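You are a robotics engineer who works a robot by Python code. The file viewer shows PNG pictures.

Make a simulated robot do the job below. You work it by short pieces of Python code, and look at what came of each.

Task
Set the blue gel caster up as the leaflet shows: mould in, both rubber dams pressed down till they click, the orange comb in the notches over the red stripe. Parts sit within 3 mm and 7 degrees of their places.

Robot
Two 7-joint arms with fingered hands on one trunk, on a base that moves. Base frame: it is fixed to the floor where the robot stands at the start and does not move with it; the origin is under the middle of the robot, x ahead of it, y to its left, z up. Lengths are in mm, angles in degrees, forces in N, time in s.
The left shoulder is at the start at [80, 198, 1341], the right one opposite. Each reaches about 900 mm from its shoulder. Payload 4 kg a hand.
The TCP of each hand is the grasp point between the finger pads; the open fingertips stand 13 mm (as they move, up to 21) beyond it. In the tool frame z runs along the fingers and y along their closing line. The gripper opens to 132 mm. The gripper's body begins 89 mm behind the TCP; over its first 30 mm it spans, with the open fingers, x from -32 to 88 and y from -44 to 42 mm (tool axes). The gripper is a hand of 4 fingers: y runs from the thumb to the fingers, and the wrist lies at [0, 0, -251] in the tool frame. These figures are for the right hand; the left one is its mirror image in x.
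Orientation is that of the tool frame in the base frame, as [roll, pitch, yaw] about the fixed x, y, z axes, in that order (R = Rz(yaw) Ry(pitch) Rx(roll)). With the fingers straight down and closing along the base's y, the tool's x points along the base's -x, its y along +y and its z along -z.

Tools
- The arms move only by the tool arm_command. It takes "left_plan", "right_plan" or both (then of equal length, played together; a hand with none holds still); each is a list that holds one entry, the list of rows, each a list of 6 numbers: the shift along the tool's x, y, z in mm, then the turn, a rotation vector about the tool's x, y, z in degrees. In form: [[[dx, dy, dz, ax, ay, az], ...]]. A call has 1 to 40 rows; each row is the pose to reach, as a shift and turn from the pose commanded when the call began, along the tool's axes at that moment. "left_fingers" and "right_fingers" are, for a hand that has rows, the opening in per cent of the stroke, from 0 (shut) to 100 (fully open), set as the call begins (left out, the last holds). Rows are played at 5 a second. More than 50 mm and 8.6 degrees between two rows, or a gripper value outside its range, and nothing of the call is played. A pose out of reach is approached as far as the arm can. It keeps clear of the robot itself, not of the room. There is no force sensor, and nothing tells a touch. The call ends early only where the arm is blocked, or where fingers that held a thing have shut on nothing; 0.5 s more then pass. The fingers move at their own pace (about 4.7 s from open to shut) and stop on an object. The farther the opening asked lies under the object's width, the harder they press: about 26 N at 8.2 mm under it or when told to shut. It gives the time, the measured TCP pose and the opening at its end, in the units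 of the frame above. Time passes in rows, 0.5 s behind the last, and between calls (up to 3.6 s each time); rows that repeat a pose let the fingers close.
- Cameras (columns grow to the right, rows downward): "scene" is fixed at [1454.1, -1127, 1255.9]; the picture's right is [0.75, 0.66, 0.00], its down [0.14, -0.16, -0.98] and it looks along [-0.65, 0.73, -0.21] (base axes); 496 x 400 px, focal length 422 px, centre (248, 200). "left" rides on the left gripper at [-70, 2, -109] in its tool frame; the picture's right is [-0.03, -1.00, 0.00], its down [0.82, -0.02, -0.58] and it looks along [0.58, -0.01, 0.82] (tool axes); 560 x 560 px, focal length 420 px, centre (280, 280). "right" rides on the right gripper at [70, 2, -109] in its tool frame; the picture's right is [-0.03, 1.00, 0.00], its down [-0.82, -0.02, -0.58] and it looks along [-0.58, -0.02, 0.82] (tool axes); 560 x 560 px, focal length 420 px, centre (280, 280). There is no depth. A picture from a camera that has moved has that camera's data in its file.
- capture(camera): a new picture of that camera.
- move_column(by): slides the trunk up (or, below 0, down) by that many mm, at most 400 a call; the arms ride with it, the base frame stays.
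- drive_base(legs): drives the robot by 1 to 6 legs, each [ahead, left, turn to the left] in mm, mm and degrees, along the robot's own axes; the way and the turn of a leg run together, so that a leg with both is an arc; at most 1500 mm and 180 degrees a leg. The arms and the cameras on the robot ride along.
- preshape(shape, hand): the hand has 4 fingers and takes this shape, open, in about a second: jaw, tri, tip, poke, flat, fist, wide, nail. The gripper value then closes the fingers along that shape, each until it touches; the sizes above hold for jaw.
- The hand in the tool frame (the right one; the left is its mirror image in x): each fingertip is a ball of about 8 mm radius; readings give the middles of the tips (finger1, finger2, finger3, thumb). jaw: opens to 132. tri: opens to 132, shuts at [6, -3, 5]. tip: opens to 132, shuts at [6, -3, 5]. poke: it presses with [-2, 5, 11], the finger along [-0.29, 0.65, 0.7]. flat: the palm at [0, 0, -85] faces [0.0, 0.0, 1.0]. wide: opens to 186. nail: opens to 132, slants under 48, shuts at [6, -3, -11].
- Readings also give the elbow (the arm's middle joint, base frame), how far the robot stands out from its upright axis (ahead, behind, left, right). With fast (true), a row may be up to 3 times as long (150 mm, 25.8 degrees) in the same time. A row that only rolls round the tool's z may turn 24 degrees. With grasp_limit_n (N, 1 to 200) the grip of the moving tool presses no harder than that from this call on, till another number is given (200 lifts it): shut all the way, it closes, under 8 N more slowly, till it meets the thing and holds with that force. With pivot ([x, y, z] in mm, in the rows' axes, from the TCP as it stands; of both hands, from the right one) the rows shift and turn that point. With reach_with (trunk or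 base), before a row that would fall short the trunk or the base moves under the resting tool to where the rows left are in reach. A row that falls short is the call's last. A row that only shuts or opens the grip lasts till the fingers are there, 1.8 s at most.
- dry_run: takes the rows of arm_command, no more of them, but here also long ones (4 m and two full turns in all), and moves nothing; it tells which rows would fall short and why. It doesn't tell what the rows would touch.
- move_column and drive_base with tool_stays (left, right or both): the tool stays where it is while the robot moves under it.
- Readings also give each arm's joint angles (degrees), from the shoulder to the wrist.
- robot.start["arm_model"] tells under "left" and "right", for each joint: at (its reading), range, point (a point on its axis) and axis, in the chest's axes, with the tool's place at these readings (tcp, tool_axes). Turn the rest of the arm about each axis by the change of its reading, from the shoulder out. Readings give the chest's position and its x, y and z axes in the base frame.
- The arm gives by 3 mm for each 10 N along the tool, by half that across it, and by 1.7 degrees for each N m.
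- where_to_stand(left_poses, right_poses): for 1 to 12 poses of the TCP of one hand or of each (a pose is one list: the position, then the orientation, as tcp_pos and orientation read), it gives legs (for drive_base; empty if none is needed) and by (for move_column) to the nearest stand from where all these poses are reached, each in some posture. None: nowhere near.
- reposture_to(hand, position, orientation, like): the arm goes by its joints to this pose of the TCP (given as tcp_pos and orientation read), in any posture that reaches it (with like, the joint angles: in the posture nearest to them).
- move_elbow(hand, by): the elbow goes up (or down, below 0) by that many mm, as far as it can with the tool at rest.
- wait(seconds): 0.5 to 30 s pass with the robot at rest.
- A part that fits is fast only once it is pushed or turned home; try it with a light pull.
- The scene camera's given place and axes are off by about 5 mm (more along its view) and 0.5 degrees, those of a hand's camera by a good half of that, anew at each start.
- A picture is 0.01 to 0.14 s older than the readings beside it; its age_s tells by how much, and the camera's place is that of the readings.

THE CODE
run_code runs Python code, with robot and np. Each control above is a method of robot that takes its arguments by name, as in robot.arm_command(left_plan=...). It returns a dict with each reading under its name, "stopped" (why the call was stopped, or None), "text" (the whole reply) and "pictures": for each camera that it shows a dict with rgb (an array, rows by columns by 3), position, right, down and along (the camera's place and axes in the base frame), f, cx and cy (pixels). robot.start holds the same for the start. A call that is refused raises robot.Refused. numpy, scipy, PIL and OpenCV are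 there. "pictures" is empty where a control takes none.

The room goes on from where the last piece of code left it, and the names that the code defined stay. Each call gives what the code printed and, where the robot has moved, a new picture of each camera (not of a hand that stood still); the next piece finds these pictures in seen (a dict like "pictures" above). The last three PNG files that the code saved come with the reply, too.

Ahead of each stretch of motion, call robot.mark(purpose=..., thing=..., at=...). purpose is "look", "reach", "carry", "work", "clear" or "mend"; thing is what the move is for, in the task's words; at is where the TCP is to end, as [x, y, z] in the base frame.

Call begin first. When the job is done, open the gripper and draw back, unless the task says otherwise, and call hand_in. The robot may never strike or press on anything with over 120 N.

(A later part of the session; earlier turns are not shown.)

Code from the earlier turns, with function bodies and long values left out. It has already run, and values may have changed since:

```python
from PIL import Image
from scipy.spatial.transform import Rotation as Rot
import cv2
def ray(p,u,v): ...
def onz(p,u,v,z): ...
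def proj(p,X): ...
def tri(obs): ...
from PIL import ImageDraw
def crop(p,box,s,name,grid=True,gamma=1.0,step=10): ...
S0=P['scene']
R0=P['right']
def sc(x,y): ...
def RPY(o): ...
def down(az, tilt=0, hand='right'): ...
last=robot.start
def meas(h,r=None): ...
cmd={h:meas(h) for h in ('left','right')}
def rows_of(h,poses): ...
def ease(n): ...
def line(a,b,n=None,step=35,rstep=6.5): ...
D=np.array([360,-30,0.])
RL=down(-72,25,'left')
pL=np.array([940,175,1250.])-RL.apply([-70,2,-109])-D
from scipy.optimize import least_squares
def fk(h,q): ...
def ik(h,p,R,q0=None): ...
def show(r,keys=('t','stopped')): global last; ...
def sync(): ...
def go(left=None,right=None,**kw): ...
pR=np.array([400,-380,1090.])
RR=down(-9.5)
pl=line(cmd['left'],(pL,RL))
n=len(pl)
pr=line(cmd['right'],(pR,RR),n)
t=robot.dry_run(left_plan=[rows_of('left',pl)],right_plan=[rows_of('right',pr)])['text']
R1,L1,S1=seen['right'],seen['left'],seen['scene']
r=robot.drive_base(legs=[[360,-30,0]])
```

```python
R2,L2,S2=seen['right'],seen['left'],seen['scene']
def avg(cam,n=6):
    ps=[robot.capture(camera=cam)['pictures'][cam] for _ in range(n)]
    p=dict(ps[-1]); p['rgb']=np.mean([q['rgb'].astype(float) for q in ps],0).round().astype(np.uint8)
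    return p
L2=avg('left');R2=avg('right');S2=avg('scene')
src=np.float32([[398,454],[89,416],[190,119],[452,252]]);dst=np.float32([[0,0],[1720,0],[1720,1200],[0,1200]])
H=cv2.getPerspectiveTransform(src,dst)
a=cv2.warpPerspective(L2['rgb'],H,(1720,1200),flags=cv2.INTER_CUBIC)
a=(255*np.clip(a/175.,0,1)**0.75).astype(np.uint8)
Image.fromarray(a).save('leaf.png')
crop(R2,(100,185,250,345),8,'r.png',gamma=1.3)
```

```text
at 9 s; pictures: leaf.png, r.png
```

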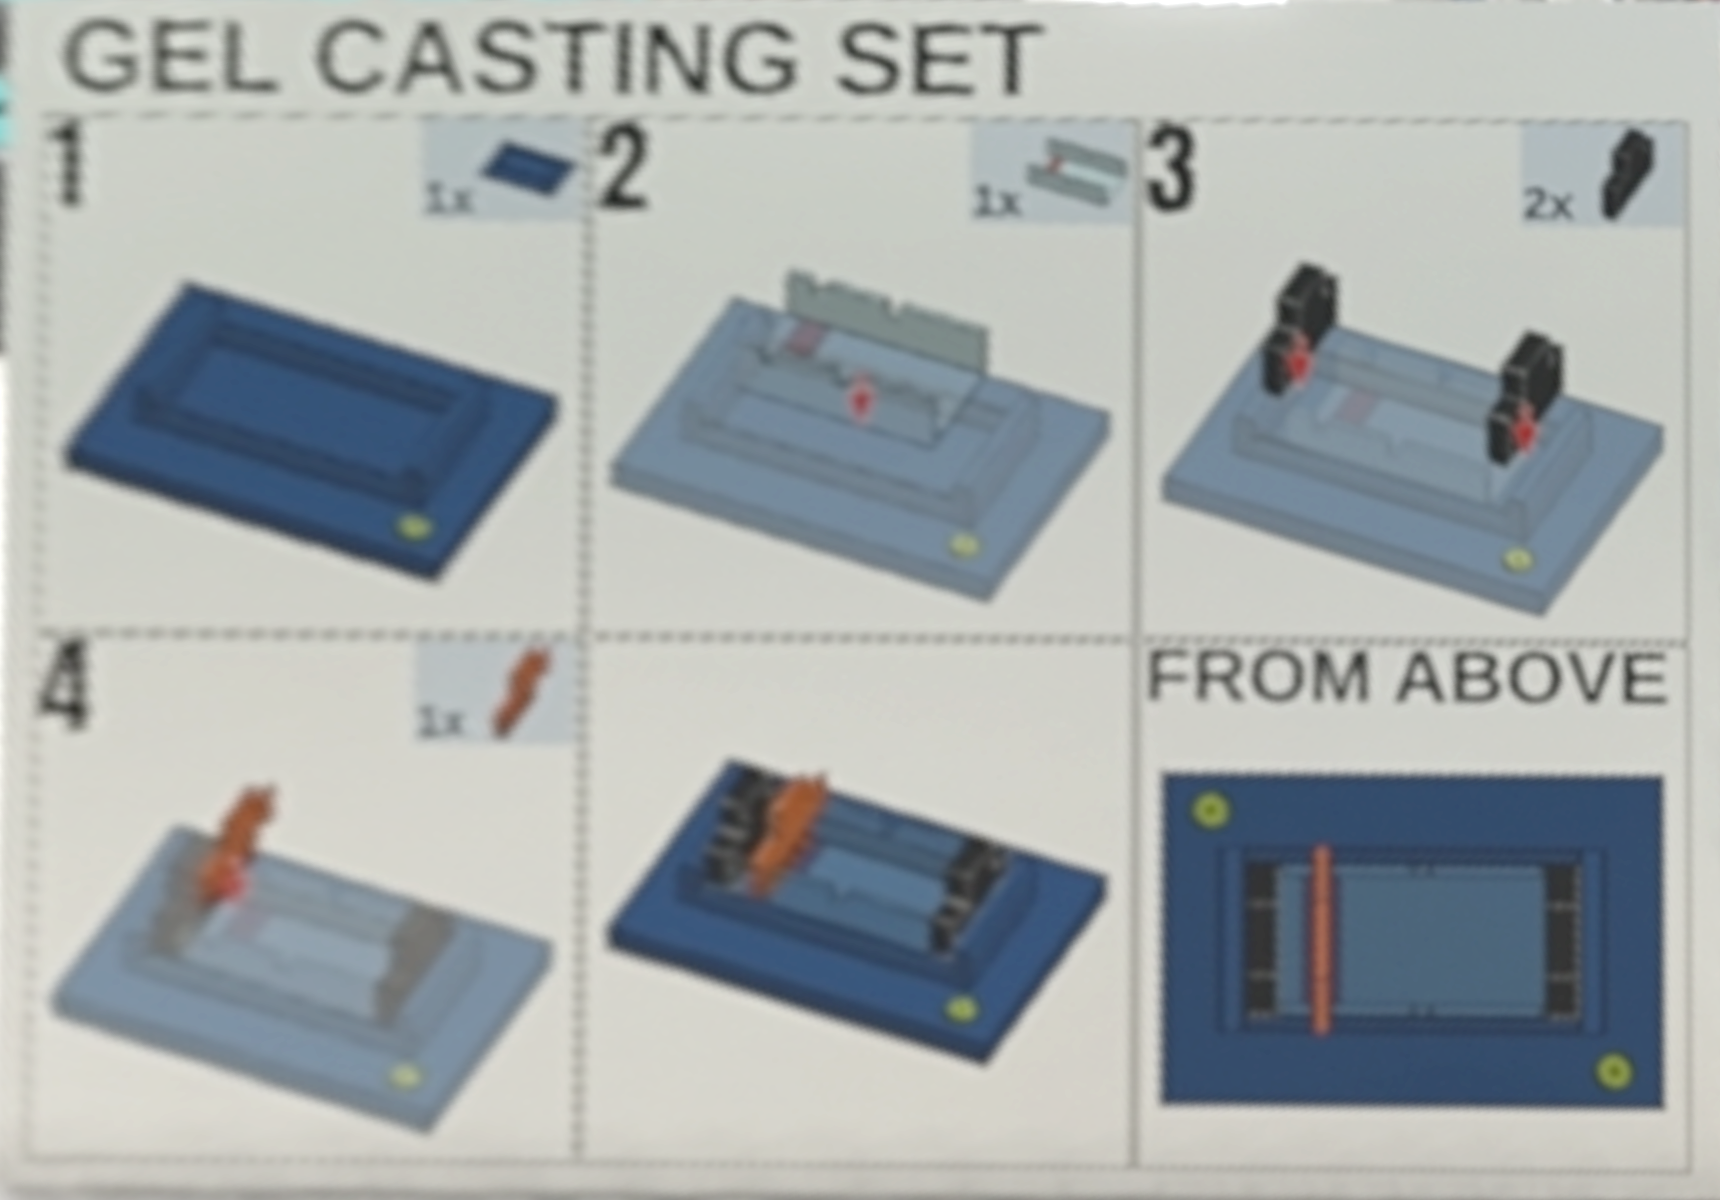

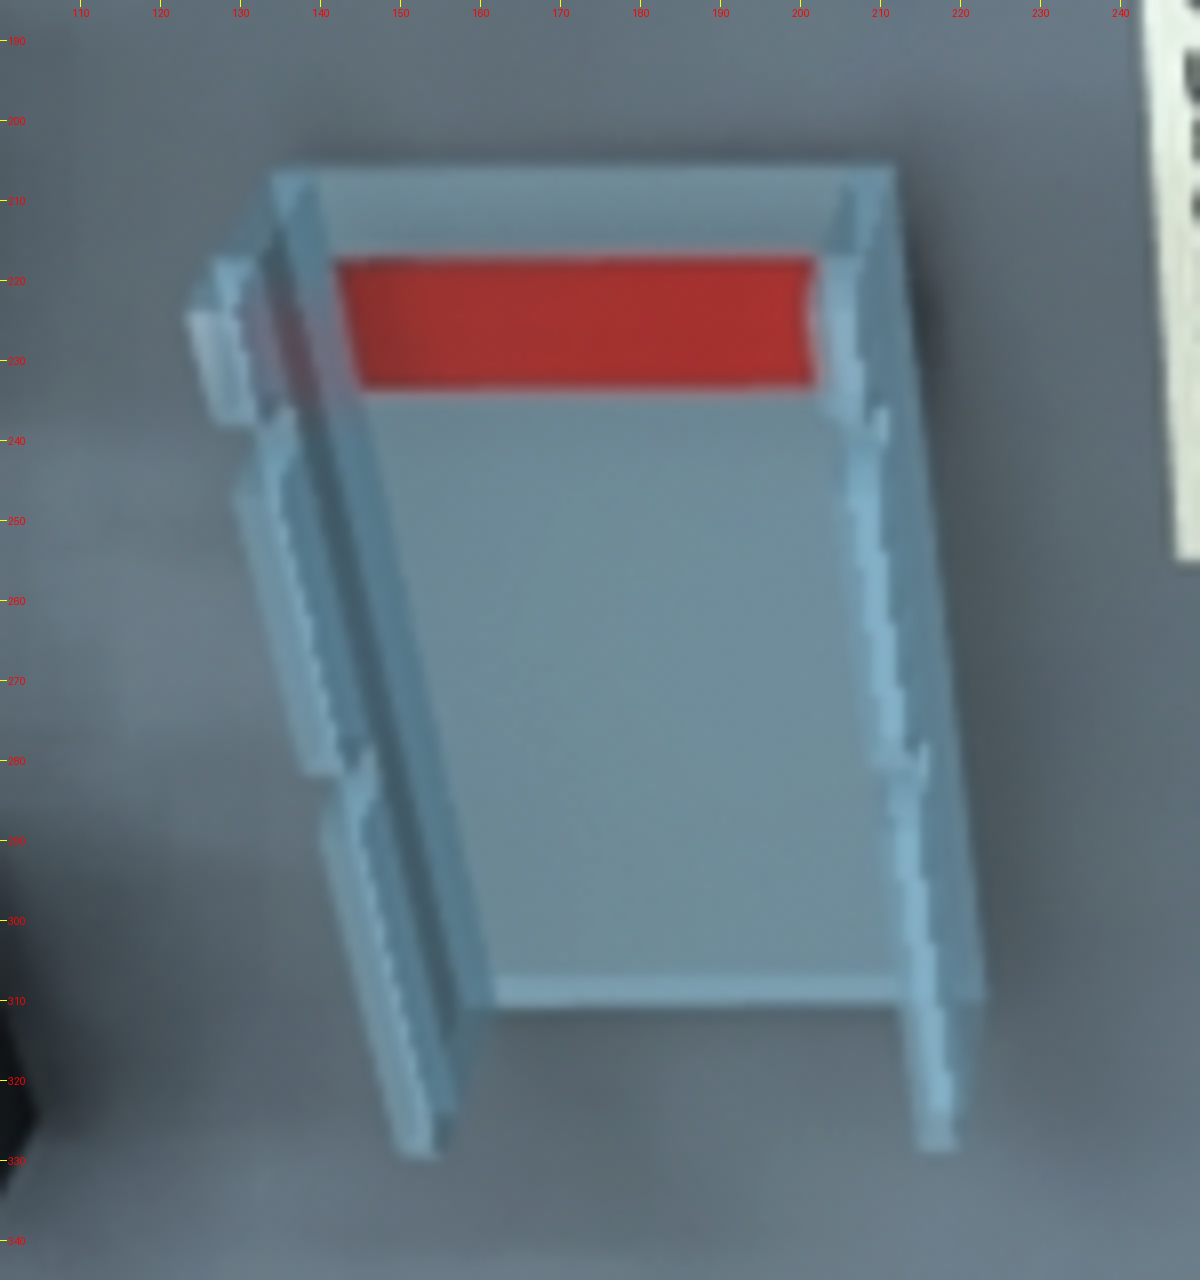

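```python
crop(R2,(370,0,560,190),7,'a.png',gamma=0.8)
crop(R2,(0,0,200,140),7,'b.png',gamma=0.55)
crop(S2,(150,205,305,300),11,'c.png',gamma=0.7)
```

```text
at 9 s; pictures: a.png, b.png, c.png
```

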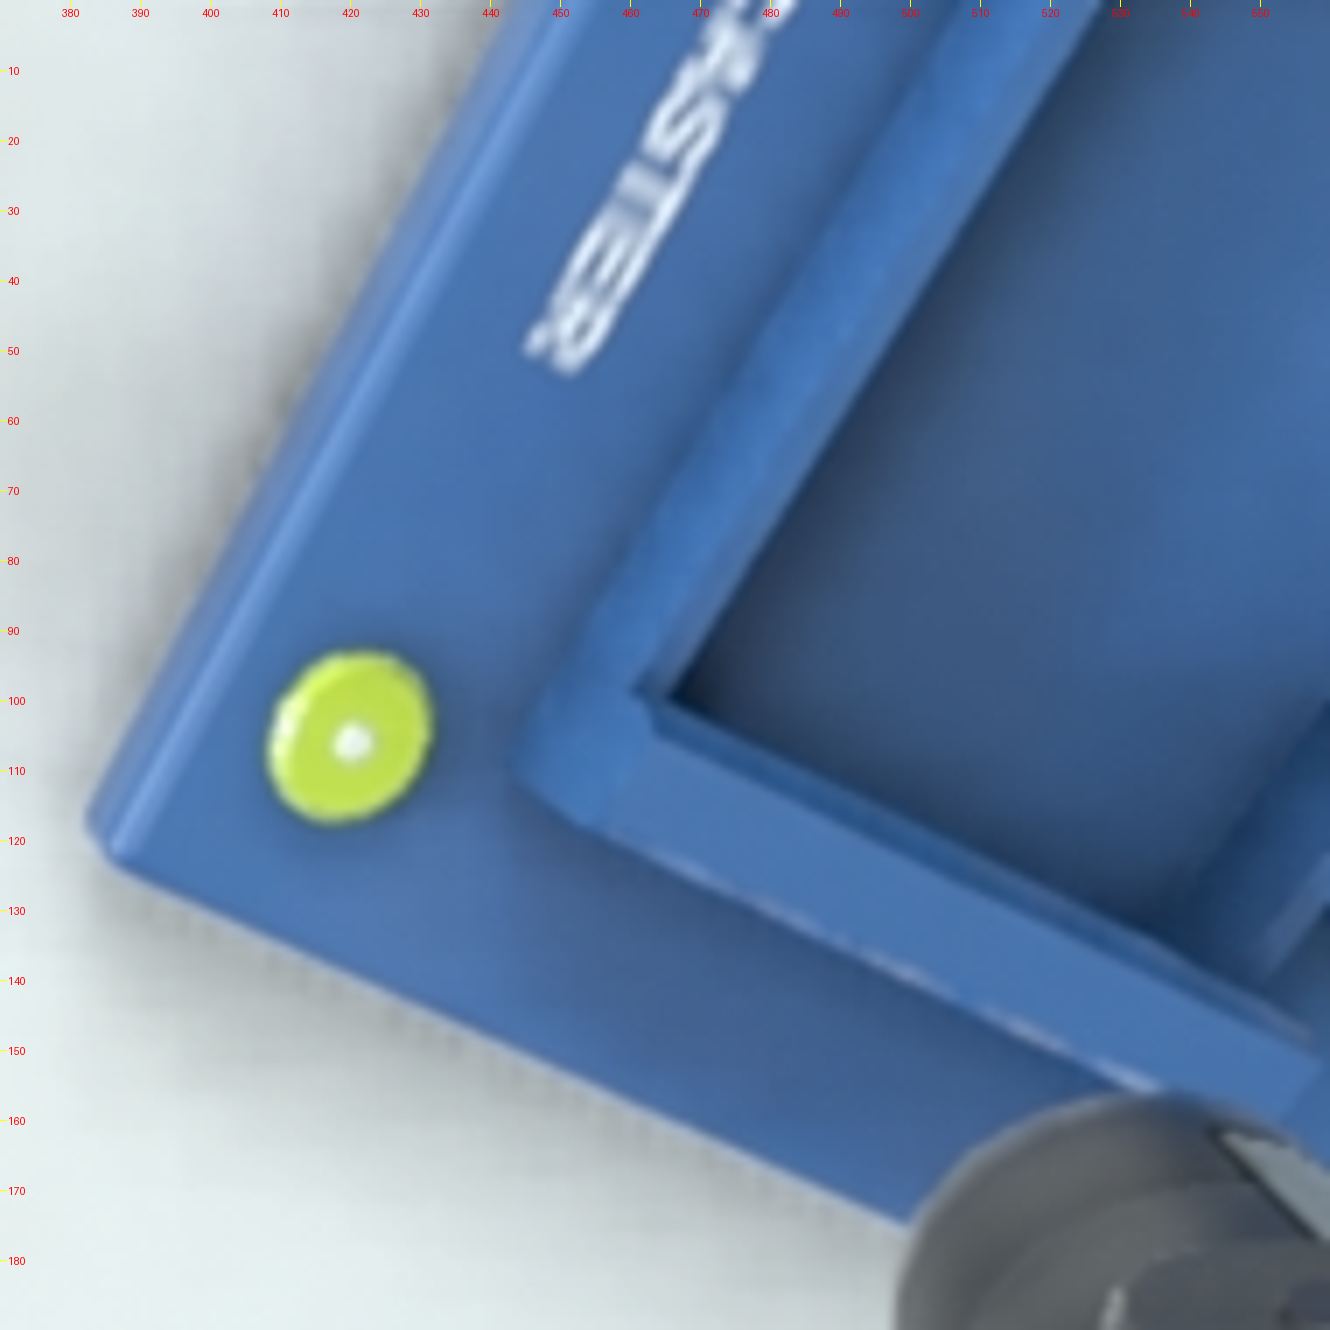

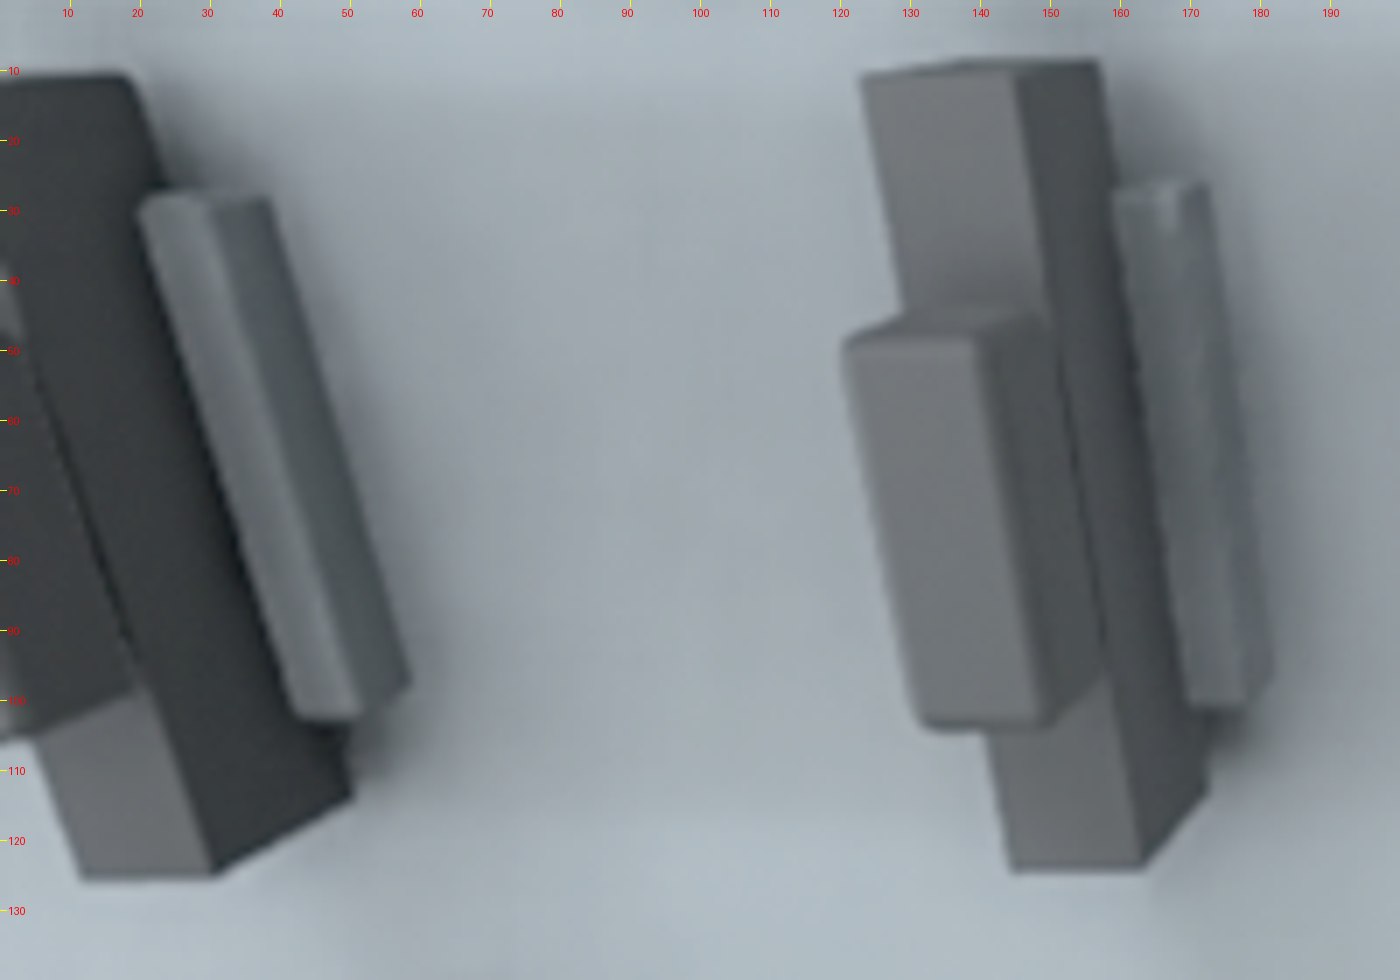

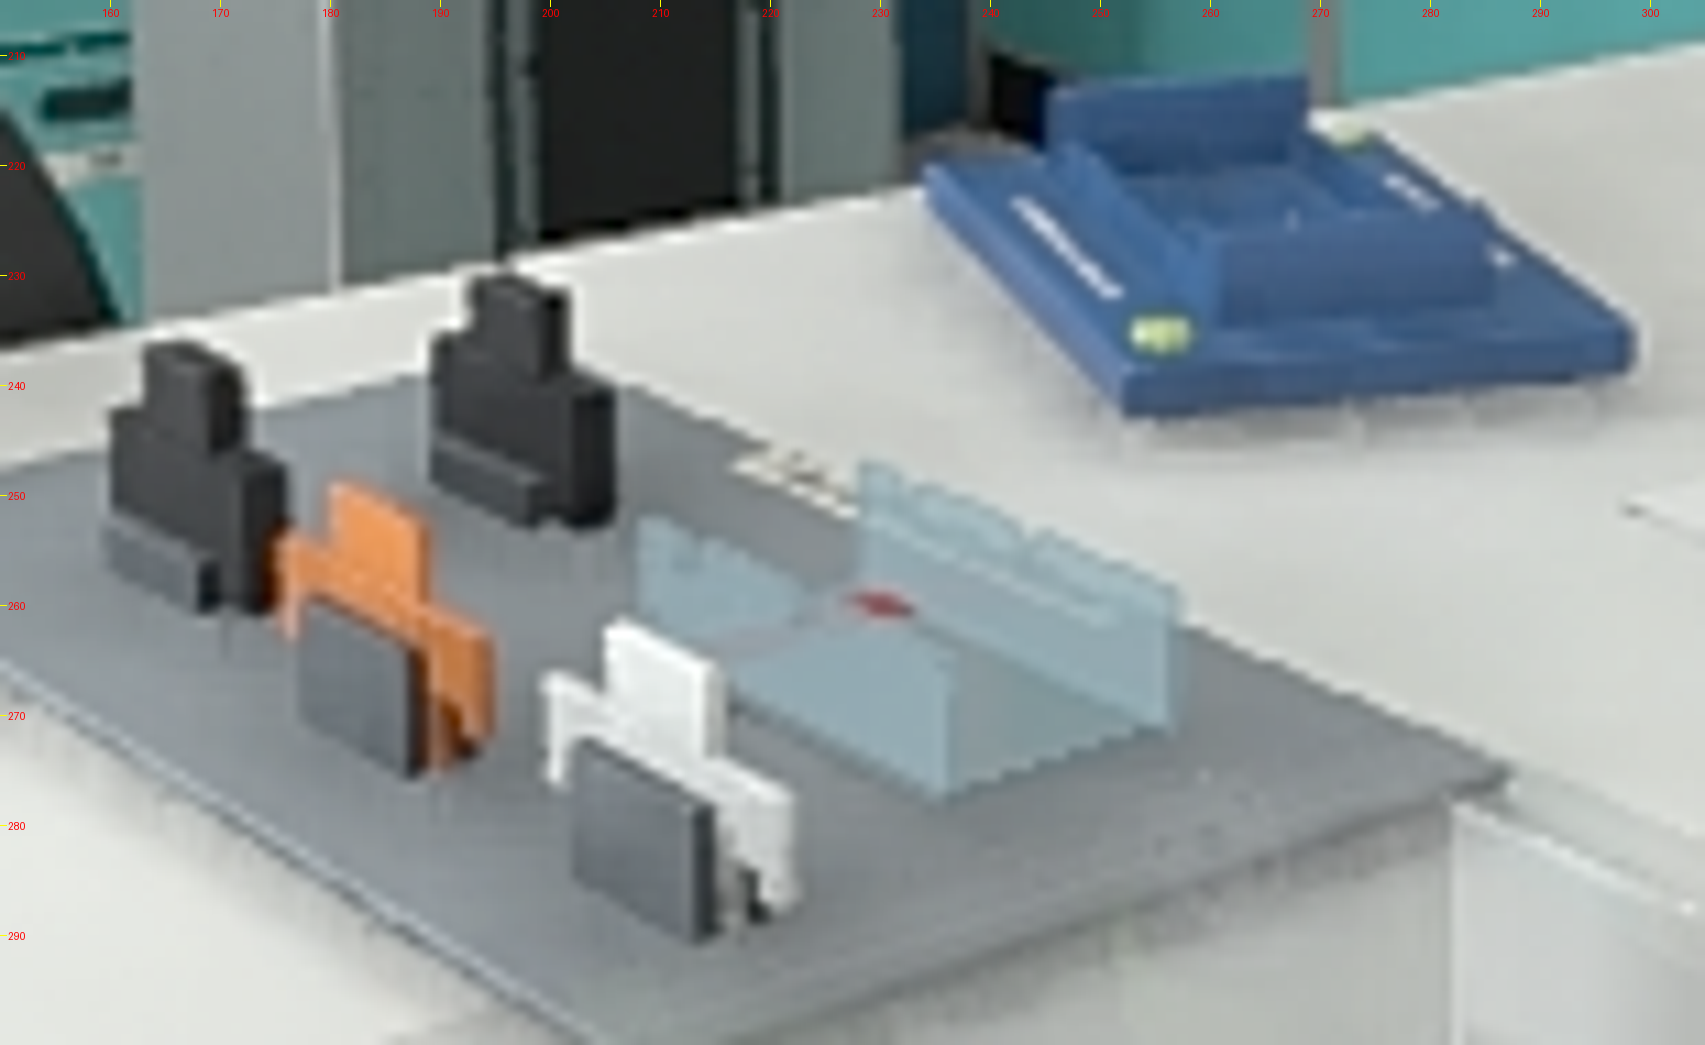

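```python
np.set_printoptions(precision=2,suppress=True,linewidth=150)
PICS={'S':('scene',S2,0),'R0':('right',R0,1),'R1':('right',R1,1),'L1':('left',L1,1),'R2':('right',R2,0),'L2':('left',L2,0)}
PR={ # name:(init,sigma)
 'zt':(912,20),'tx':(780,50),'ty':(-515,50),'ta':(-9.5,10),'tL':(340,50),'tW':(200,50),
 'mx':(853,50),'my':(-490,50),'ma':(-9.5,10),'mL':(97,20),'mW':(56,20),'mH':(30,20),
 'ax':(712,50),'ay':(-465,50),'aa':(-9.5,10),'bx':(700,50),'by':(-548,50),'ba':(-9.5,10),
 'dL':(56,20),'dT':(12,5),'dH':(35,20),'dl':(26,10),'dt':(10,5),'dh':(52,20),
 'ox':(795,50),'oy':(-578,50),'oa':(-9.5,3),'oL':(68,10),'oT':(5,2),'oH':(35,20),'ol':(28,10),'oh':(52,20),
 'cx':(730,50),'cy':(-229,50),'ca':(-32,10),'cz':(922,20),'cL':(180,30),'cW':(120,30),'Lo':(138,20),'Li':(122,20),'Wo':(68,20),'Wi':(58,20),'He':(20,20),'Hs':(14,20),'bu':(72,20),'bv':(47,20),'bh':(3,2),'cT':(12,5)}
def loc(x,y,a,z,u,v,w):
    c,s=np.cos(np.radians(a)),np.sin(np.radians(a)); return np.array([x+c*u-s*v,y+s*u+c*v,z+w])
def pt(g,k):
    n,i,j=k[:3]; h=k[3] if len(k)>3 else 1
    if n=='tray': return loc(g['tx'],g['ty'],g['ta'],g['zt'],i*g['tL']/2,j*g['tW']/2,0)
    if n=='m': return loc(g['mx'],g['my'],g['ma'],g['zt'],i*g['mL']/2,j*g['mW']/2,h*g['mH'])
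    if n in('a','b'): return loc(g[n+'x'],g[n+'y'],g[n+'a'],g['zt'],i*g['dL']/2,j*g['dT']/2,h*g['dH'])
    if n in('at','bt'): n=n[0]; return loc(g[n+'x'],g[n+'y'],g[n+'a'],g['zt'],i*g['dl']/2,j*g['dt']/2,g['dh'])
    if n=='o': return loc(g['ox'],g['oy'],g['oa'],g['zt'],i*g['oL']/2,j*g['oT']/2,g['oH'])
    if n=='ot': return loc(g['ox'],g['oy'],g['oa'],g['zt'],i*g['ol']/2,j*g['oT']/2,g['oh'])
    if n=='f': return np.array([g[i+'_x'],g[i+'_y'],g[i+'_z']])
    C=lambda u,v,w: loc(g['cx'],g['cy'],g['ca'],g['cz'],u,v,w)
    if n=='pl': return C(i*g['cL']/2,j*g['cW']/2,(h-1)*g['cT'])
    if n=='bub': return C(i*g['bu'],j*g['bv'],g['bh'])
    if n[0]=='w': return C(i*g['L'+n[1]]/2,j*g['W'+n[2]]/2,{'0':0,'e':g['He'],'s':g['Hs']}[n[3]])
OBS=[]
def add(pic,org,s,lst,sig=0.5):
    for k,(x,y) in lst: OBS.append((pic,k,np.array([org[0]+x/s,org[1]+y/s]),sig))
add('L1',(190,160),6,[(('pl',-1,1),(548,100)),(('pl',-1,1,0),(553,50)),(('pl',-1,-1),(78,355)),(('pl',-1,-1,0),(83,315)),(('pl',1,1),(1035,547)),(('pl',1,1,0),(1030,505)),
 (('bub',-1,1),(551,201)),(('bub',1,-1),(598,682)),(('woo0',-1,1),(503,230)),(('woo0',-1,-1),(244,365)),(('wooe',-1,-1),(237,452)),(('wooe',-1,1),(505,322)),
 (('wooe',1,1),(887,634)),(('wooe',1,-1),(640,724)),(('wii0',1,-1),(637,622)),(('wios',-1,1),(535,308)),(('tray',-1,1),(32,686)),(('tray',1,1),(1031,950)),
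 (('ot',-1,0),(372,1152)),(('ot',1,0),(446,1165)),(('bt',-1,-1),(105,1092)),(('bt',1,0),(188,1105)),(('m',1,1,0),(835,975)),(('m',1,1,1),(838,1055))],0.8)
add('R2',(370,0),7,[(('pl',1,-1),(110,863)),(('bub',1,-1),(353,743)),(('wioe',1,-1),(652,733)),(('wooe',1,-1),(605,828)),(('wioe',1,1),(1322,1062)),(('wooe',1,1),(1280,1118)),(('wios',1,-1),(633,688)),(('woo0',1,-1),(517,775))],0.7)
add('R2',(100,185),8,[(('m',-1,-1,0),(272,170)),(('m',-1,1,0),(895,163)),(('m',-1,-1,1),(185,312)),(('m',1,-1,1),(395,1158)),(('m',1,1,1),(960,1151))])
add('R2',(0,0),7,[(('a',-1,-1),(860,76)),(('a',-1,1),(1012,74)),(('a',1,-1),(1010,873)),(('a',1,1),(1143,871)),(('at',-1,-1),(840,340)),(('at',-1,1),(975,337)),(('at',1,-1),(918,733)),(('at',1,1),(1045,731)),(('b',1,-1),(80,881)),(('b',1,1),(215,879))])
add('R2',(0,0),1,[(('tray',1,1),(270.5,346.5))],1)
add('S',(150,205),11,[(('pl',-1,-1),(922,168)),(('pl',1,-1),(1125,378)),(('pl',1,1),(1635,330)),(('pl',1,-1,0),(1125,418)),(('pl',1,1,0),(1635,370)),(('bub',1,-1),(1160,325)),(('bub',-1,1),(1345,128)),
 (('wooe',-1,-1),(1047,88)),(('wooe',-1,1),(1300,72)),(('m',-1,-1,1),(638,520)),(('m',1,-1,0),(940,798)),(('m',1,1,0),(1180,728)),(('m',1,1,1),(1183,592)),(('m',-1,1,1),(877,460)),
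 (('a',-1,-1),(430,338)),(('a',1,1),(615,385)),(('at',-1,-1),(467,280)),(('at',1,1),(570,292)),(('b',-1,-1),(108,412)),(('b',1,1),(287,463)),(('bt',-1,-1),(143,348)),(('bt',1,1),(242,365)),
 (('ot',-1,-1),(330,485)),(('ot',1,1),(430,515)),(('o',-1,-1),(277,535)),(('o',1,1),(493,632)),(('tray',1,1),(1512,768))],0.6)
add('S',(0,0),1,[(('tray',-1,-1),(129.5,252.6)),(('tray',1,-1),(208.7,301.8))],0.8)
add('R1',(100,320),4,[(('tray',-1,-1),(58,188)),(('tray',-1,1),(851,179)),(('tray',1,1),(828,829)),(('tray',1,-1),(287,833)),(('m',-1,-1,0),(521,619)),(('m',-1,1,0),(709,617)),(('m',1,-1,1),(539,857)),(('m',1,1,1),(715,855)),
 (('at',1,-1),(585,613)),(('at',1,1),(626,613)),(('at',-1,-1),(581,552)),(('at',-1,1),(623,551)),(('a',-1,-1),(581,457)),(('a',-1,1),(625,456)),
 (('bt',-1,-1),(267,556)),(('bt',-1,1),(306,555)),(('bt',1,-1),(282,616)),(('b',-1,-1),(270,459)),(('b',-1,1),(313,458)),(('ot',1,0),(307,800)),(('ot',-1,0),(293,745)),(('o',-1,0),(292,655)),(('bub',1,-1),(1195,507)),(('pl',1,-1),(1120,514))],0.6)
add('R0',(0,0),1,[(('tray',-1,1),(270.5,495.5))],1)
def corr(p,e):
    # e: shift (3) and turn (3, degrees) in the camera's axes
    M=np.array([p['right'],p['down'],p['along']]).T
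    U,_,Vt=np.linalg.svd(M); M=U@Vt
    M2=M@Rot.from_rotvec(e[3:],degrees=True).as_matrix()
    q=dict(p); q['position']=p['position']+M@e[:3]; q['right'],q['down'],q['along']=M2.T
    return q
G={}
def camof(g,name):
    c,p,pre=PICS[name]
    e=np.array([g.get(f'{c}{i}',0)+g.get(f'{name}_{i}',0) for i in range(6)])
    q=corr(p,e)
    if pre:
        Rz=Rot.from_euler('z',g['odo2'],degrees=True).as_matrix()
        q['position']=Rz@q['position']+[g['odo0'],g['odo1'],0]
        for a in('right','down','along'): q[a]=Rz@q[a]
    return q
EXTRA=[]
def BA(verbose=True):
    global G
    pr=dict(PR)
    for c,(a,b) in {'scene':(5,.5),'left':(2.5,.3),'right':(2.5,.3)}.items():
        for i in range(6): pr.setdefault(f'{c}{i}',(0,a if i<3 else b))
    for n,(c,p,_) in PICS.items():
        if c!='scene':
            for i in range(6): pr[f'{n}_{i}']=(0,.35 if i<3 else .07)
    pr['odo0']=pr['odo1']=(0,4);pr['odo2']=(0,.3)
    K=list(pr);x0=np.array([pr[k][0] for k in K],float);sg=np.array([pr[k][1] for k in K],float)
    def f(x):
        g=dict(zip(K,x));cams={n:camof(g,n) for n in PICS}
        return np.concatenate([(proj(cams[n],pt(g,k))-uv)/s for n,k,uv,s in OBS]+[e(g,cams) for e in EXTRA]+[(x-x0)/sg])
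    s=least_squares(f,[G.get(k,pr[k][0]) for k in K],loss='soft_l1',f_scale=2,x_scale=np.minimum(sg,1))
    G=dict(zip(K,s.x)); sd=np.sqrt(np.diag(np.linalg.inv(s.jac.T@s.jac)))
    res=s.fun[:2*len(OBS)].reshape(-1,2)
    print('rms',np.sqrt((res**2).mean()))
    for o,r_ in zip(OBS,res):
        if np.abs(r_).max()>2.5: print('  out',o[0],o[1],r_*o[3])
    if verbose: print('; '.join(f'{k} {G[k]:.2f}±{d:.2f}' for k,d in zip(K,sd) if not(k[-2]=='_' and k[-1].isdigit())))
BA()
```

```text
rms 0.8297908463003777
  out R2 ('wooe', 1, 1) [-1.8   2.19]
  out R2 ('wios', 1, -1) [-1.24  2.94]
  out R2 ('woo0', 1, -1) [-0.37 -3.36]
  out R1 ('m', -1, -1, 0) [-0.03 -1.79]
  out R1 ('m', -1, 1, 0) [-0.35 -1.72]
zt 909.86±2.21; tx 790.60±2.11; ty -520.20±2.16; ta -9.58±0.22; tL 339.47±1.64; tW 197.44±1.01; mx 866.67±2.05; my -503.47±2.11; ma -9.45±0.26; mL 98.19±0.65; mW 58.73±0.41; mH 28.90±0.54; ax 723.94±2.06; ay -473.98±2.08; aa -9.78±0.30; bx 710.59±2.12; by -552.75±2.23; ba -10.30±0.56; dL 57.66±0.33; dT 11.43±0.23; dH 30.80±0.64; dl 27.06±0.26; dt 10.00±0.24; dh 48.45±0.60; ox 806.08±2.25; oy -584.24±2.28; oa -10.16±1.11; oL 71.24±2.95; oT 4.89±1.31; oH 31.49±0.90; ol 29.98±1.54; oh 47.40±0.69; cx 738.05±2.02; cy -232.64±1.98; ca -32.35±0.26; cz 917.75±2.18; cL 187.69±1.29; cW 128.93±0.82; Lo 142.78±1.19; Li 127.55±1.28; Wo 70.92±0.58; Wi 61.93±2.93; He 24.27±0.63; Hs 15.67±1.18; bu 75.98±0.66; bv 51.32±0.51; bh 4.74±0.69; cT 12.14±0.79; scene0 -0.75±3.53; scene1 1.18±3.36; scene2 -1.54±4.02; scene3 -0.56±0.16; scene4 0.38±0.18; scene5 0.08±0.21; left0 -0.13±2.14; left1 0.05±2.04; left2 -0.66±2.22; left3 0.10±0.16; left4 0.01±0.19; left5 -0.24±0.21; right0 -0.37±1.99; right1 0.56±1.96; right2 0.49±1.97; right3 -0.11±0.12; right4 -0.09±0.17; right5 0.02±0.16; odo0 -0.79±1.86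; odo1 -3.27±2.03; odo2 0.11±0.13
at 9 s; pictures: none, as the robot has not moved
```

```python
Rm=down(G['ma'])
pr=line(cmd['right'],([G['mx'],G['my'],975],Rm),step=22)
t=robot.dry_run(right_plan=[rows_of('right',pr+[(np.array([G['mx'],G['my'],935]),Rm)])])['text']; print(t)
if 'fall short' not in t:
    robot.mark(purpose='reach',thing='mould',at=[G['mx'],G['my'],939])
    r=go(right=pr,right_fingers=58)
    print(r['right_fingertips'])
```

```text
every row is in reach
right fingertips at the last pose, as now bent (base frame): [[859.0, -427.0, 930.0], [895.0, -433.0, 931.0], [871.0, -579.0, 931.0], [835.0, -573.0, 931.0]]
{'t': 11.8, 'stopped': None}
left [976.8, 79.0, 1182.5] [-179.9, -25.0, -71.5] w 132.2 q [0.8, 22.4, 49.2, 56.2, 137.0, 159.3, -38.1]
right [864.6, -503.4, 976.1] [-179.9, 0.2, 170.3] w 75.9 q [34.2, 11.9, 44.5, 45.8, 134.7, 127.4, 20.6]
chest [365.5, -29.5, 1426.9] base [360.7, -26.9, 0.4]
[[18.3, 45.9, 4.6], [-17.9, 45.6, 5.4], [-17.7, -46.1, 4.9], [18.6, -46.6, 4.7]]
at 12 s; pictures: scene, right
```

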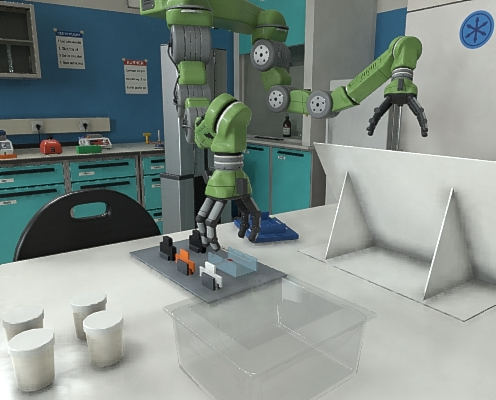

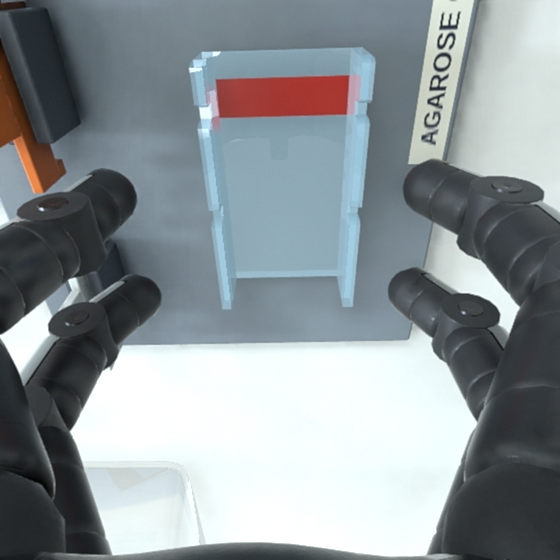

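```python
R3=avg('right'); PICS['R3']=('right',R3,0); POSE={'R3':meas('right')}; TIPS={'R3':last['right_fingertips']}
S3=avg('scene')
crop(R3,(170,30,400,320),5,'a.png',gamma=1.5)
im=crop(R3,(60,140,500,340),4,'b.png',gamma=0.6,step=20)
d=ImageDraw.Draw(im); p,R=POSE['R3']; c=camof(G,'R3')
for t_ in TIPS['R3']:
    X=p+R.apply(t_); uv=proj(c,X); rr=8*c['f']/((X-c['position'])@c['along'])*4; x,y=(uv-[60,140])*4
    d.ellipse([x-rr,y-rr,x+rr,y+rr],outline=(255,0,0))
im.save('b.png')
crop(R3,(0,0,130,210),6,'c.png',gamma=0.7)
```

```text
at 12 s; pictures: a.png, b.png, c.png
```

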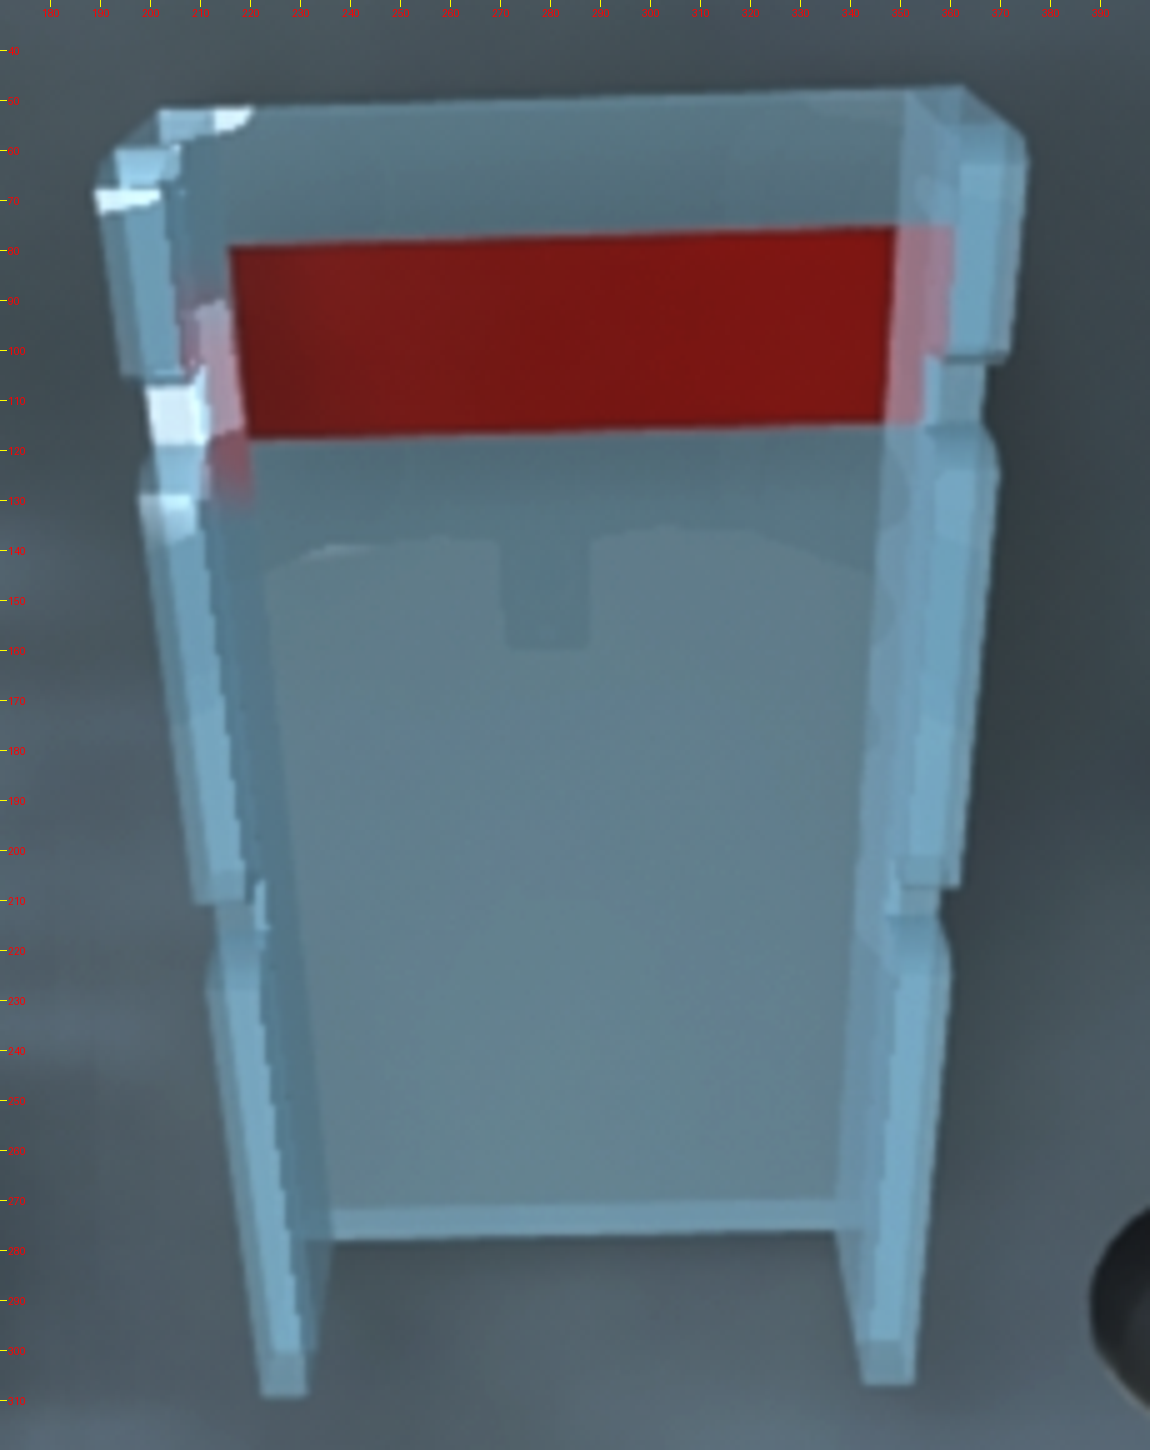

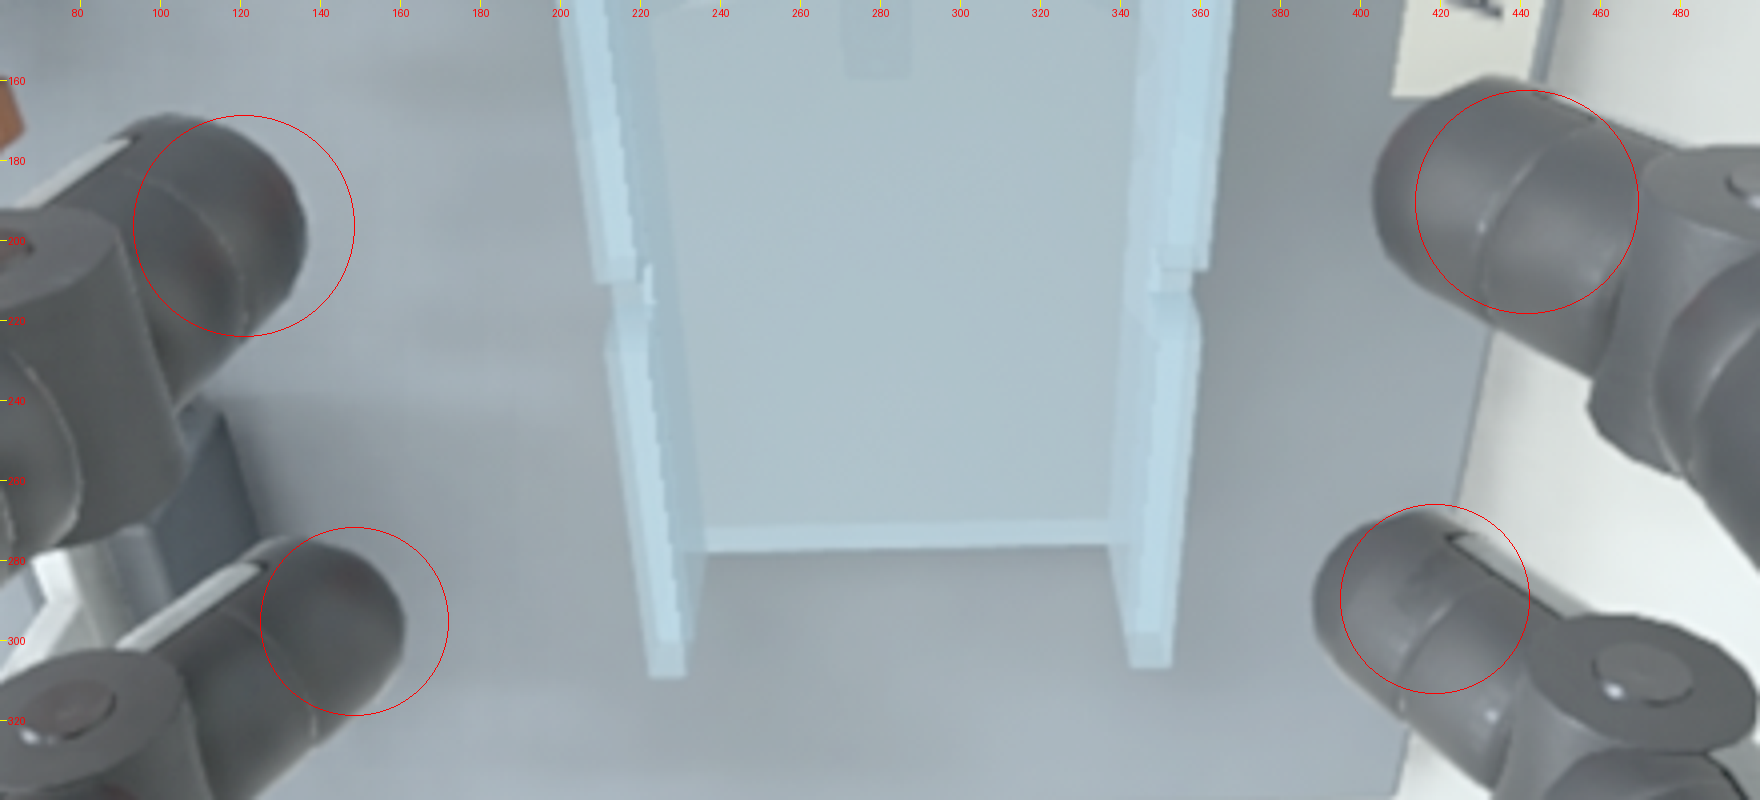

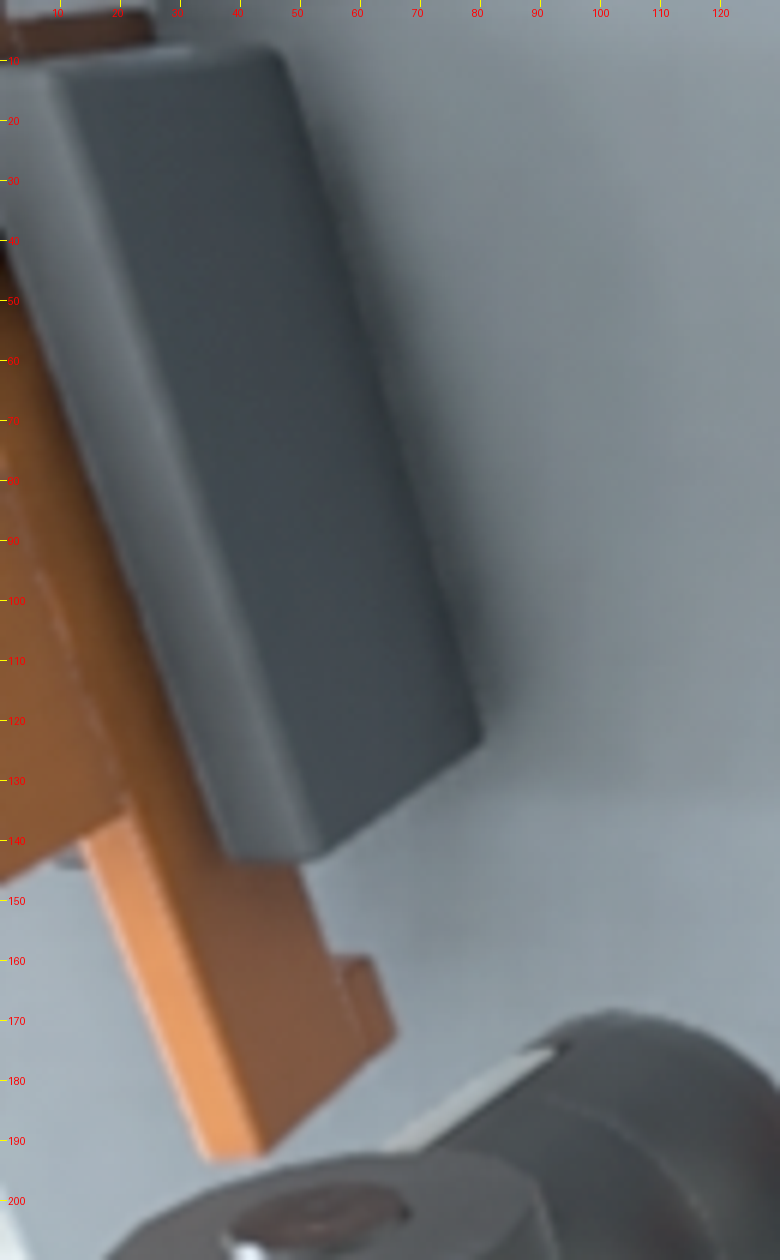

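```python
from scipy.ndimage import map_coordinates, gaussian_filter1d
def samp(a,uv): 
    uv=np.asarray(uv); return np.stack([map_coordinates(a[...,k].astype(float),[uv[...,1]-.5,uv[...,0]-.5],order=1,mode='nearest') for k in range(3)],-1)
def arc(pic,c0,rad,angs):
    out=[]
    for a in np.radians(angs):
        rs=np.arange(rad-9,rad+9,.1); uv=np.array(c0)+rs[:,None]*[np.cos(a),np.sin(a)]
        v=samp(pic['rgb'],uv).mean(-1); gr=gaussian_filter1d(v,6,order=1); out.append(uv[np.argmax(gr)])
    return np.array(out)
# nominal camera in the tool frame
p,R=POSE['R3']; CT={'position':R.inv().apply(R3['position']-p),'right':R.inv().apply(R3['right']),'down':R.inv().apply(R3['down']),'along':R.inv().apply(R3['along']),'f':R3['f'],'cx':280.,'cy':280.}
print({k:np.round(v,4).tolist() for k,v in CT.items()})
def camtool(g): return corr(CT,np.array([g[f'right{i}'] for i in range(6)]))
SIL=[([18,-46.1,5],arc(R3,(107,197),29,range(-100,41,20))),([-18,-46.1,5],arc(R3,(137,297),24,range(-100,41,20))),
     ([18,46.1,5],arc(R3,(433,188),29,range(130,271,20))),([-18,46.1,5],arc(R3,(413,291),24,range(140,281,20))),
     ([18,74,5],arc(R2,(531,186),31,range(170,271,20))),([-18,74,5],arc(R2,(496,290),26,range(170,271,20))),
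     ([18,-74,5],arc(R0,(13,200),31,range(-90,-19,20))),([-18,-74,5],arc(R2,(56,300),26,range(-100,-39,20)))]
PR['tipr']=(8,.5);PR['tipz']=(0,.7)
def silres(g,cams):
    c=camtool(g);o=[]
    for X,uvs in SIL:
        X=np.array(X)+[0,0,g['tipz']]
        for u,v in uvs:
            a,d=ray(c,u,v); o.append((np.linalg.norm(np.cross(X-a,d))-g['tipr'])/.4)
    return np.array(o)
EXTRA[:]=[silres]
add('R3',(170,30),5,[(('m',-1,-1,0),(159,109)),(('m',-1,1,0),(965,85)),(('m',-1,-1,1),(94,189)),(('m',-1,1,1),(1031,161)),(('m',1,-1,1),(261,1397)),(('m',1,1,1),(914,1384))],0.6)
add('R3',(0,0),6,[(('o',1,-1),(203,1163)),(('o',1,1),(266,1160))],1)
add('R3',(0,0),1,[(('tray',1,1),(408.5,339.5))],1.2)
BA(); print(silres(G,None)*.4)
```

```text
{'position': [69.0369, 1.1337, -108.5438], 'right': [-0.0232, 0.9997, -0.0007], 'down': [-0.8157, -0.0193, -0.5781], 'along': [-0.5781, -0.0129, 0.8158], 'f': 419.8, 'cx': 280.0, 'cy': 280.0}
rms 0.8731946681506282
  out R2 ('wooe', 1, 1) [-1.8  1.9]
  out R2 ('wios', 1, -1) [-1.23  2.99]
  out R2 ('woo0', 1, -1) [-0.46 -3.48]
  out R1 ('m', -1, -1, 0) [ 0.09 -1.91]
  out R1 ('m', -1, 1, 0) [-0.29 -1.9 ]
zt 908.67±1.11; tx 792.50±0.73; ty -516.11±0.56; ta -9.89±0.15; tL 339.83±1.33; tW 196.97±0.85; mx 868.34±0.56; my -499.60±0.42; ma -9.82±0.14; mL 98.23±0.50; mW 58.58±0.30; mH 29.01±0.48; ax 725.80±0.41; ay -469.62±0.41; aa -10.05±0.26; bx 712.11±0.49; by -548.11±0.60; ba -10.38±0.52; dL 57.56±0.29; dT 11.40±0.22; dH 30.73±0.60; dl 27.02±0.24; dt 9.98±0.24; dh 48.41±0.55; ox 807.94±0.83; oy -580.08±0.77; oa -9.94±0.61; oL 72.84±1.27; oT 3.95±0.48; oH 31.40±0.76; ol 30.10±1.49; oh 47.16±0.65; cx 740.57±0.68; cy -228.68±0.75; ca -32.50±0.24; cz 917.07±1.19; cL 187.81±1.19; cW 128.62±0.78; Lo 143.00±1.10; Li 127.87±1.20; Wo 70.83±0.56; Wi 61.98±2.92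; He 24.28±0.62; Hs 15.81±1.17; bu 76.06±0.62; bv 51.19±0.50; bh 4.75±0.69; cT 12.17±0.78; tipr 7.87±0.13; tipz -0.20±0.67; scene0 0.71±2.73; scene1 3.27±2.99; scene2 0.99±3.17; scene3 -0.49±0.16; scene4 0.53±0.15; scene5 0.09±0.20; left0 1.51±2.02; left1 -0.57±1.74; left2 -0.96±2.03; left3 0.17±0.15; left4 0.03±0.17; left5 -0.08±0.19; right0 3.25±0.32; right1 0.30±0.47; right2 2.33±0.68; right3 -0.20±0.10; right4 -0.09±0.12; right5 0.32±0.07; odo0 0.28±1.67; odo1 -1.16±1.73; odo2 0.11±0.12
[ 0.45  0.1   0.03  0.03  0.01 -0.03 -0.15 -0.18 -0.45 -0.52 -0.35 -0.28 -0.02  0.16  0.24 -0.01 -0.37 -0.18 -0.21 -0.11  0.02  0.93  0.01  0.37
 -0.2  -0.   -0.22 -0.34 -0.48 -0.51 -0.54  0.03  0.44  0.31  0.04 -0.05  3.17  0.65  0.63  0.36  0.35 -0.05 -0.31 -0.49 -0.15 -0.03  0.15  0.28
 -0.34 -0.23  0.17  0.46]
at 12 s; pictures: none, as the robot has not moved
```

```python
for i in range(2):
    r=robot.capture(camera='right'); print(r['text']); print({k:np.round(v,4).tolist() for k,v in r['pictures']['right'].items() if k!='rgb'})
print(seen['right']['position'],R3['position'],R2['position'],cmd['right'][0])
```

```text
taken
{'position': [796.4, -490.4, 1084.4], 'right': [0.1913, 0.9815, -0.001], 'down': [0.799, -0.1551, 0.581], 'along': [0.5702, -0.112, -0.8138], 'f': 419.8, 'cx': 280.0, 'cy': 280.0, 'age_s': 0.016}
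taken
{'position': [796.4, -490.4, 1084.4], 'right': [0.1913, 0.9815, -0.001], 'down': [0.799, -0.1551, 0.581], 'along': [0.5702, -0.112, -0.8138], 'f': 419.8, 'cx': 280.0, 'cy': 280.0, 'age_s': 0.016}
[ 796.4 -490.4 1084.4] [ 796.4 -490.4 1084.4] [ 697.2 -390.1 1200.5] [ 866.67 -503.47  975.  ]
at 12 s; pictures: none, as the robot has not moved
```

```python
CT.update(position=np.array([70,2,-108.6]),right=np.array([-0.0252,0.9997,0]),down=np.array([-0.8162,-0.0206,-0.5775]),along=np.array([-0.5773,-0.0146,0.8164]))
BA(False)
def toolpose(name,g=None):
    g=g or G
    c=camof(g,name);t=camtool(g)
    Mw=np.array([c['right'],c['down'],c['along']]).T;Mt=np.array([t['right'],t['down'],t['along']]).T
    R=Mw@Mt.T; return c['position']-R@t['position'],Rot.from_matrix(R)
def pp(P_): return np.r_[P_[0],P_[1].as_euler('xyz',degrees=True)]
print(pp(toolpose('R3')),pp(cmd['right']))
print({k:round(G[k],2) for k in ('zt','mx','my','ma','mH','cz','Hs','right0','right1','right2')})
crop(S3,(180,200,300,300),10,'c.png',gamma=0.7)
```

```text
rms 0.8705204867370814
  out R2 ('wooe', 1, 1) [-1.8   1.96]
  out R2 ('wios', 1, -1) [-1.22  2.99]
  out R2 ('woo0', 1, -1) [-0.44 -3.46]
  out R1 ('m', -1, -1, 0) [ 0.09 -1.9 ]
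  out R1 ('m', -1, 1, 0) [-0.3  -1.88]
[ 865.48 -504.41  976.22 -179.91    0.29  170.42] [ 866.67 -503.47  975.    180.      0.    170.55]
{'zt': np.float64(908.76), 'mx': np.float64(869.27), 'my': np.float64(-500.37), 'ma': np.float64(-9.75), 'mH': np.float64(28.99), 'cz': np.float64(917.08), 'Hs': np.float64(15.78), 'right0': np.float64(2.6), 'right1': np.float64(1.19), 'right2': np.float64(2.93)}
at 12 s; pictures: c.png
```

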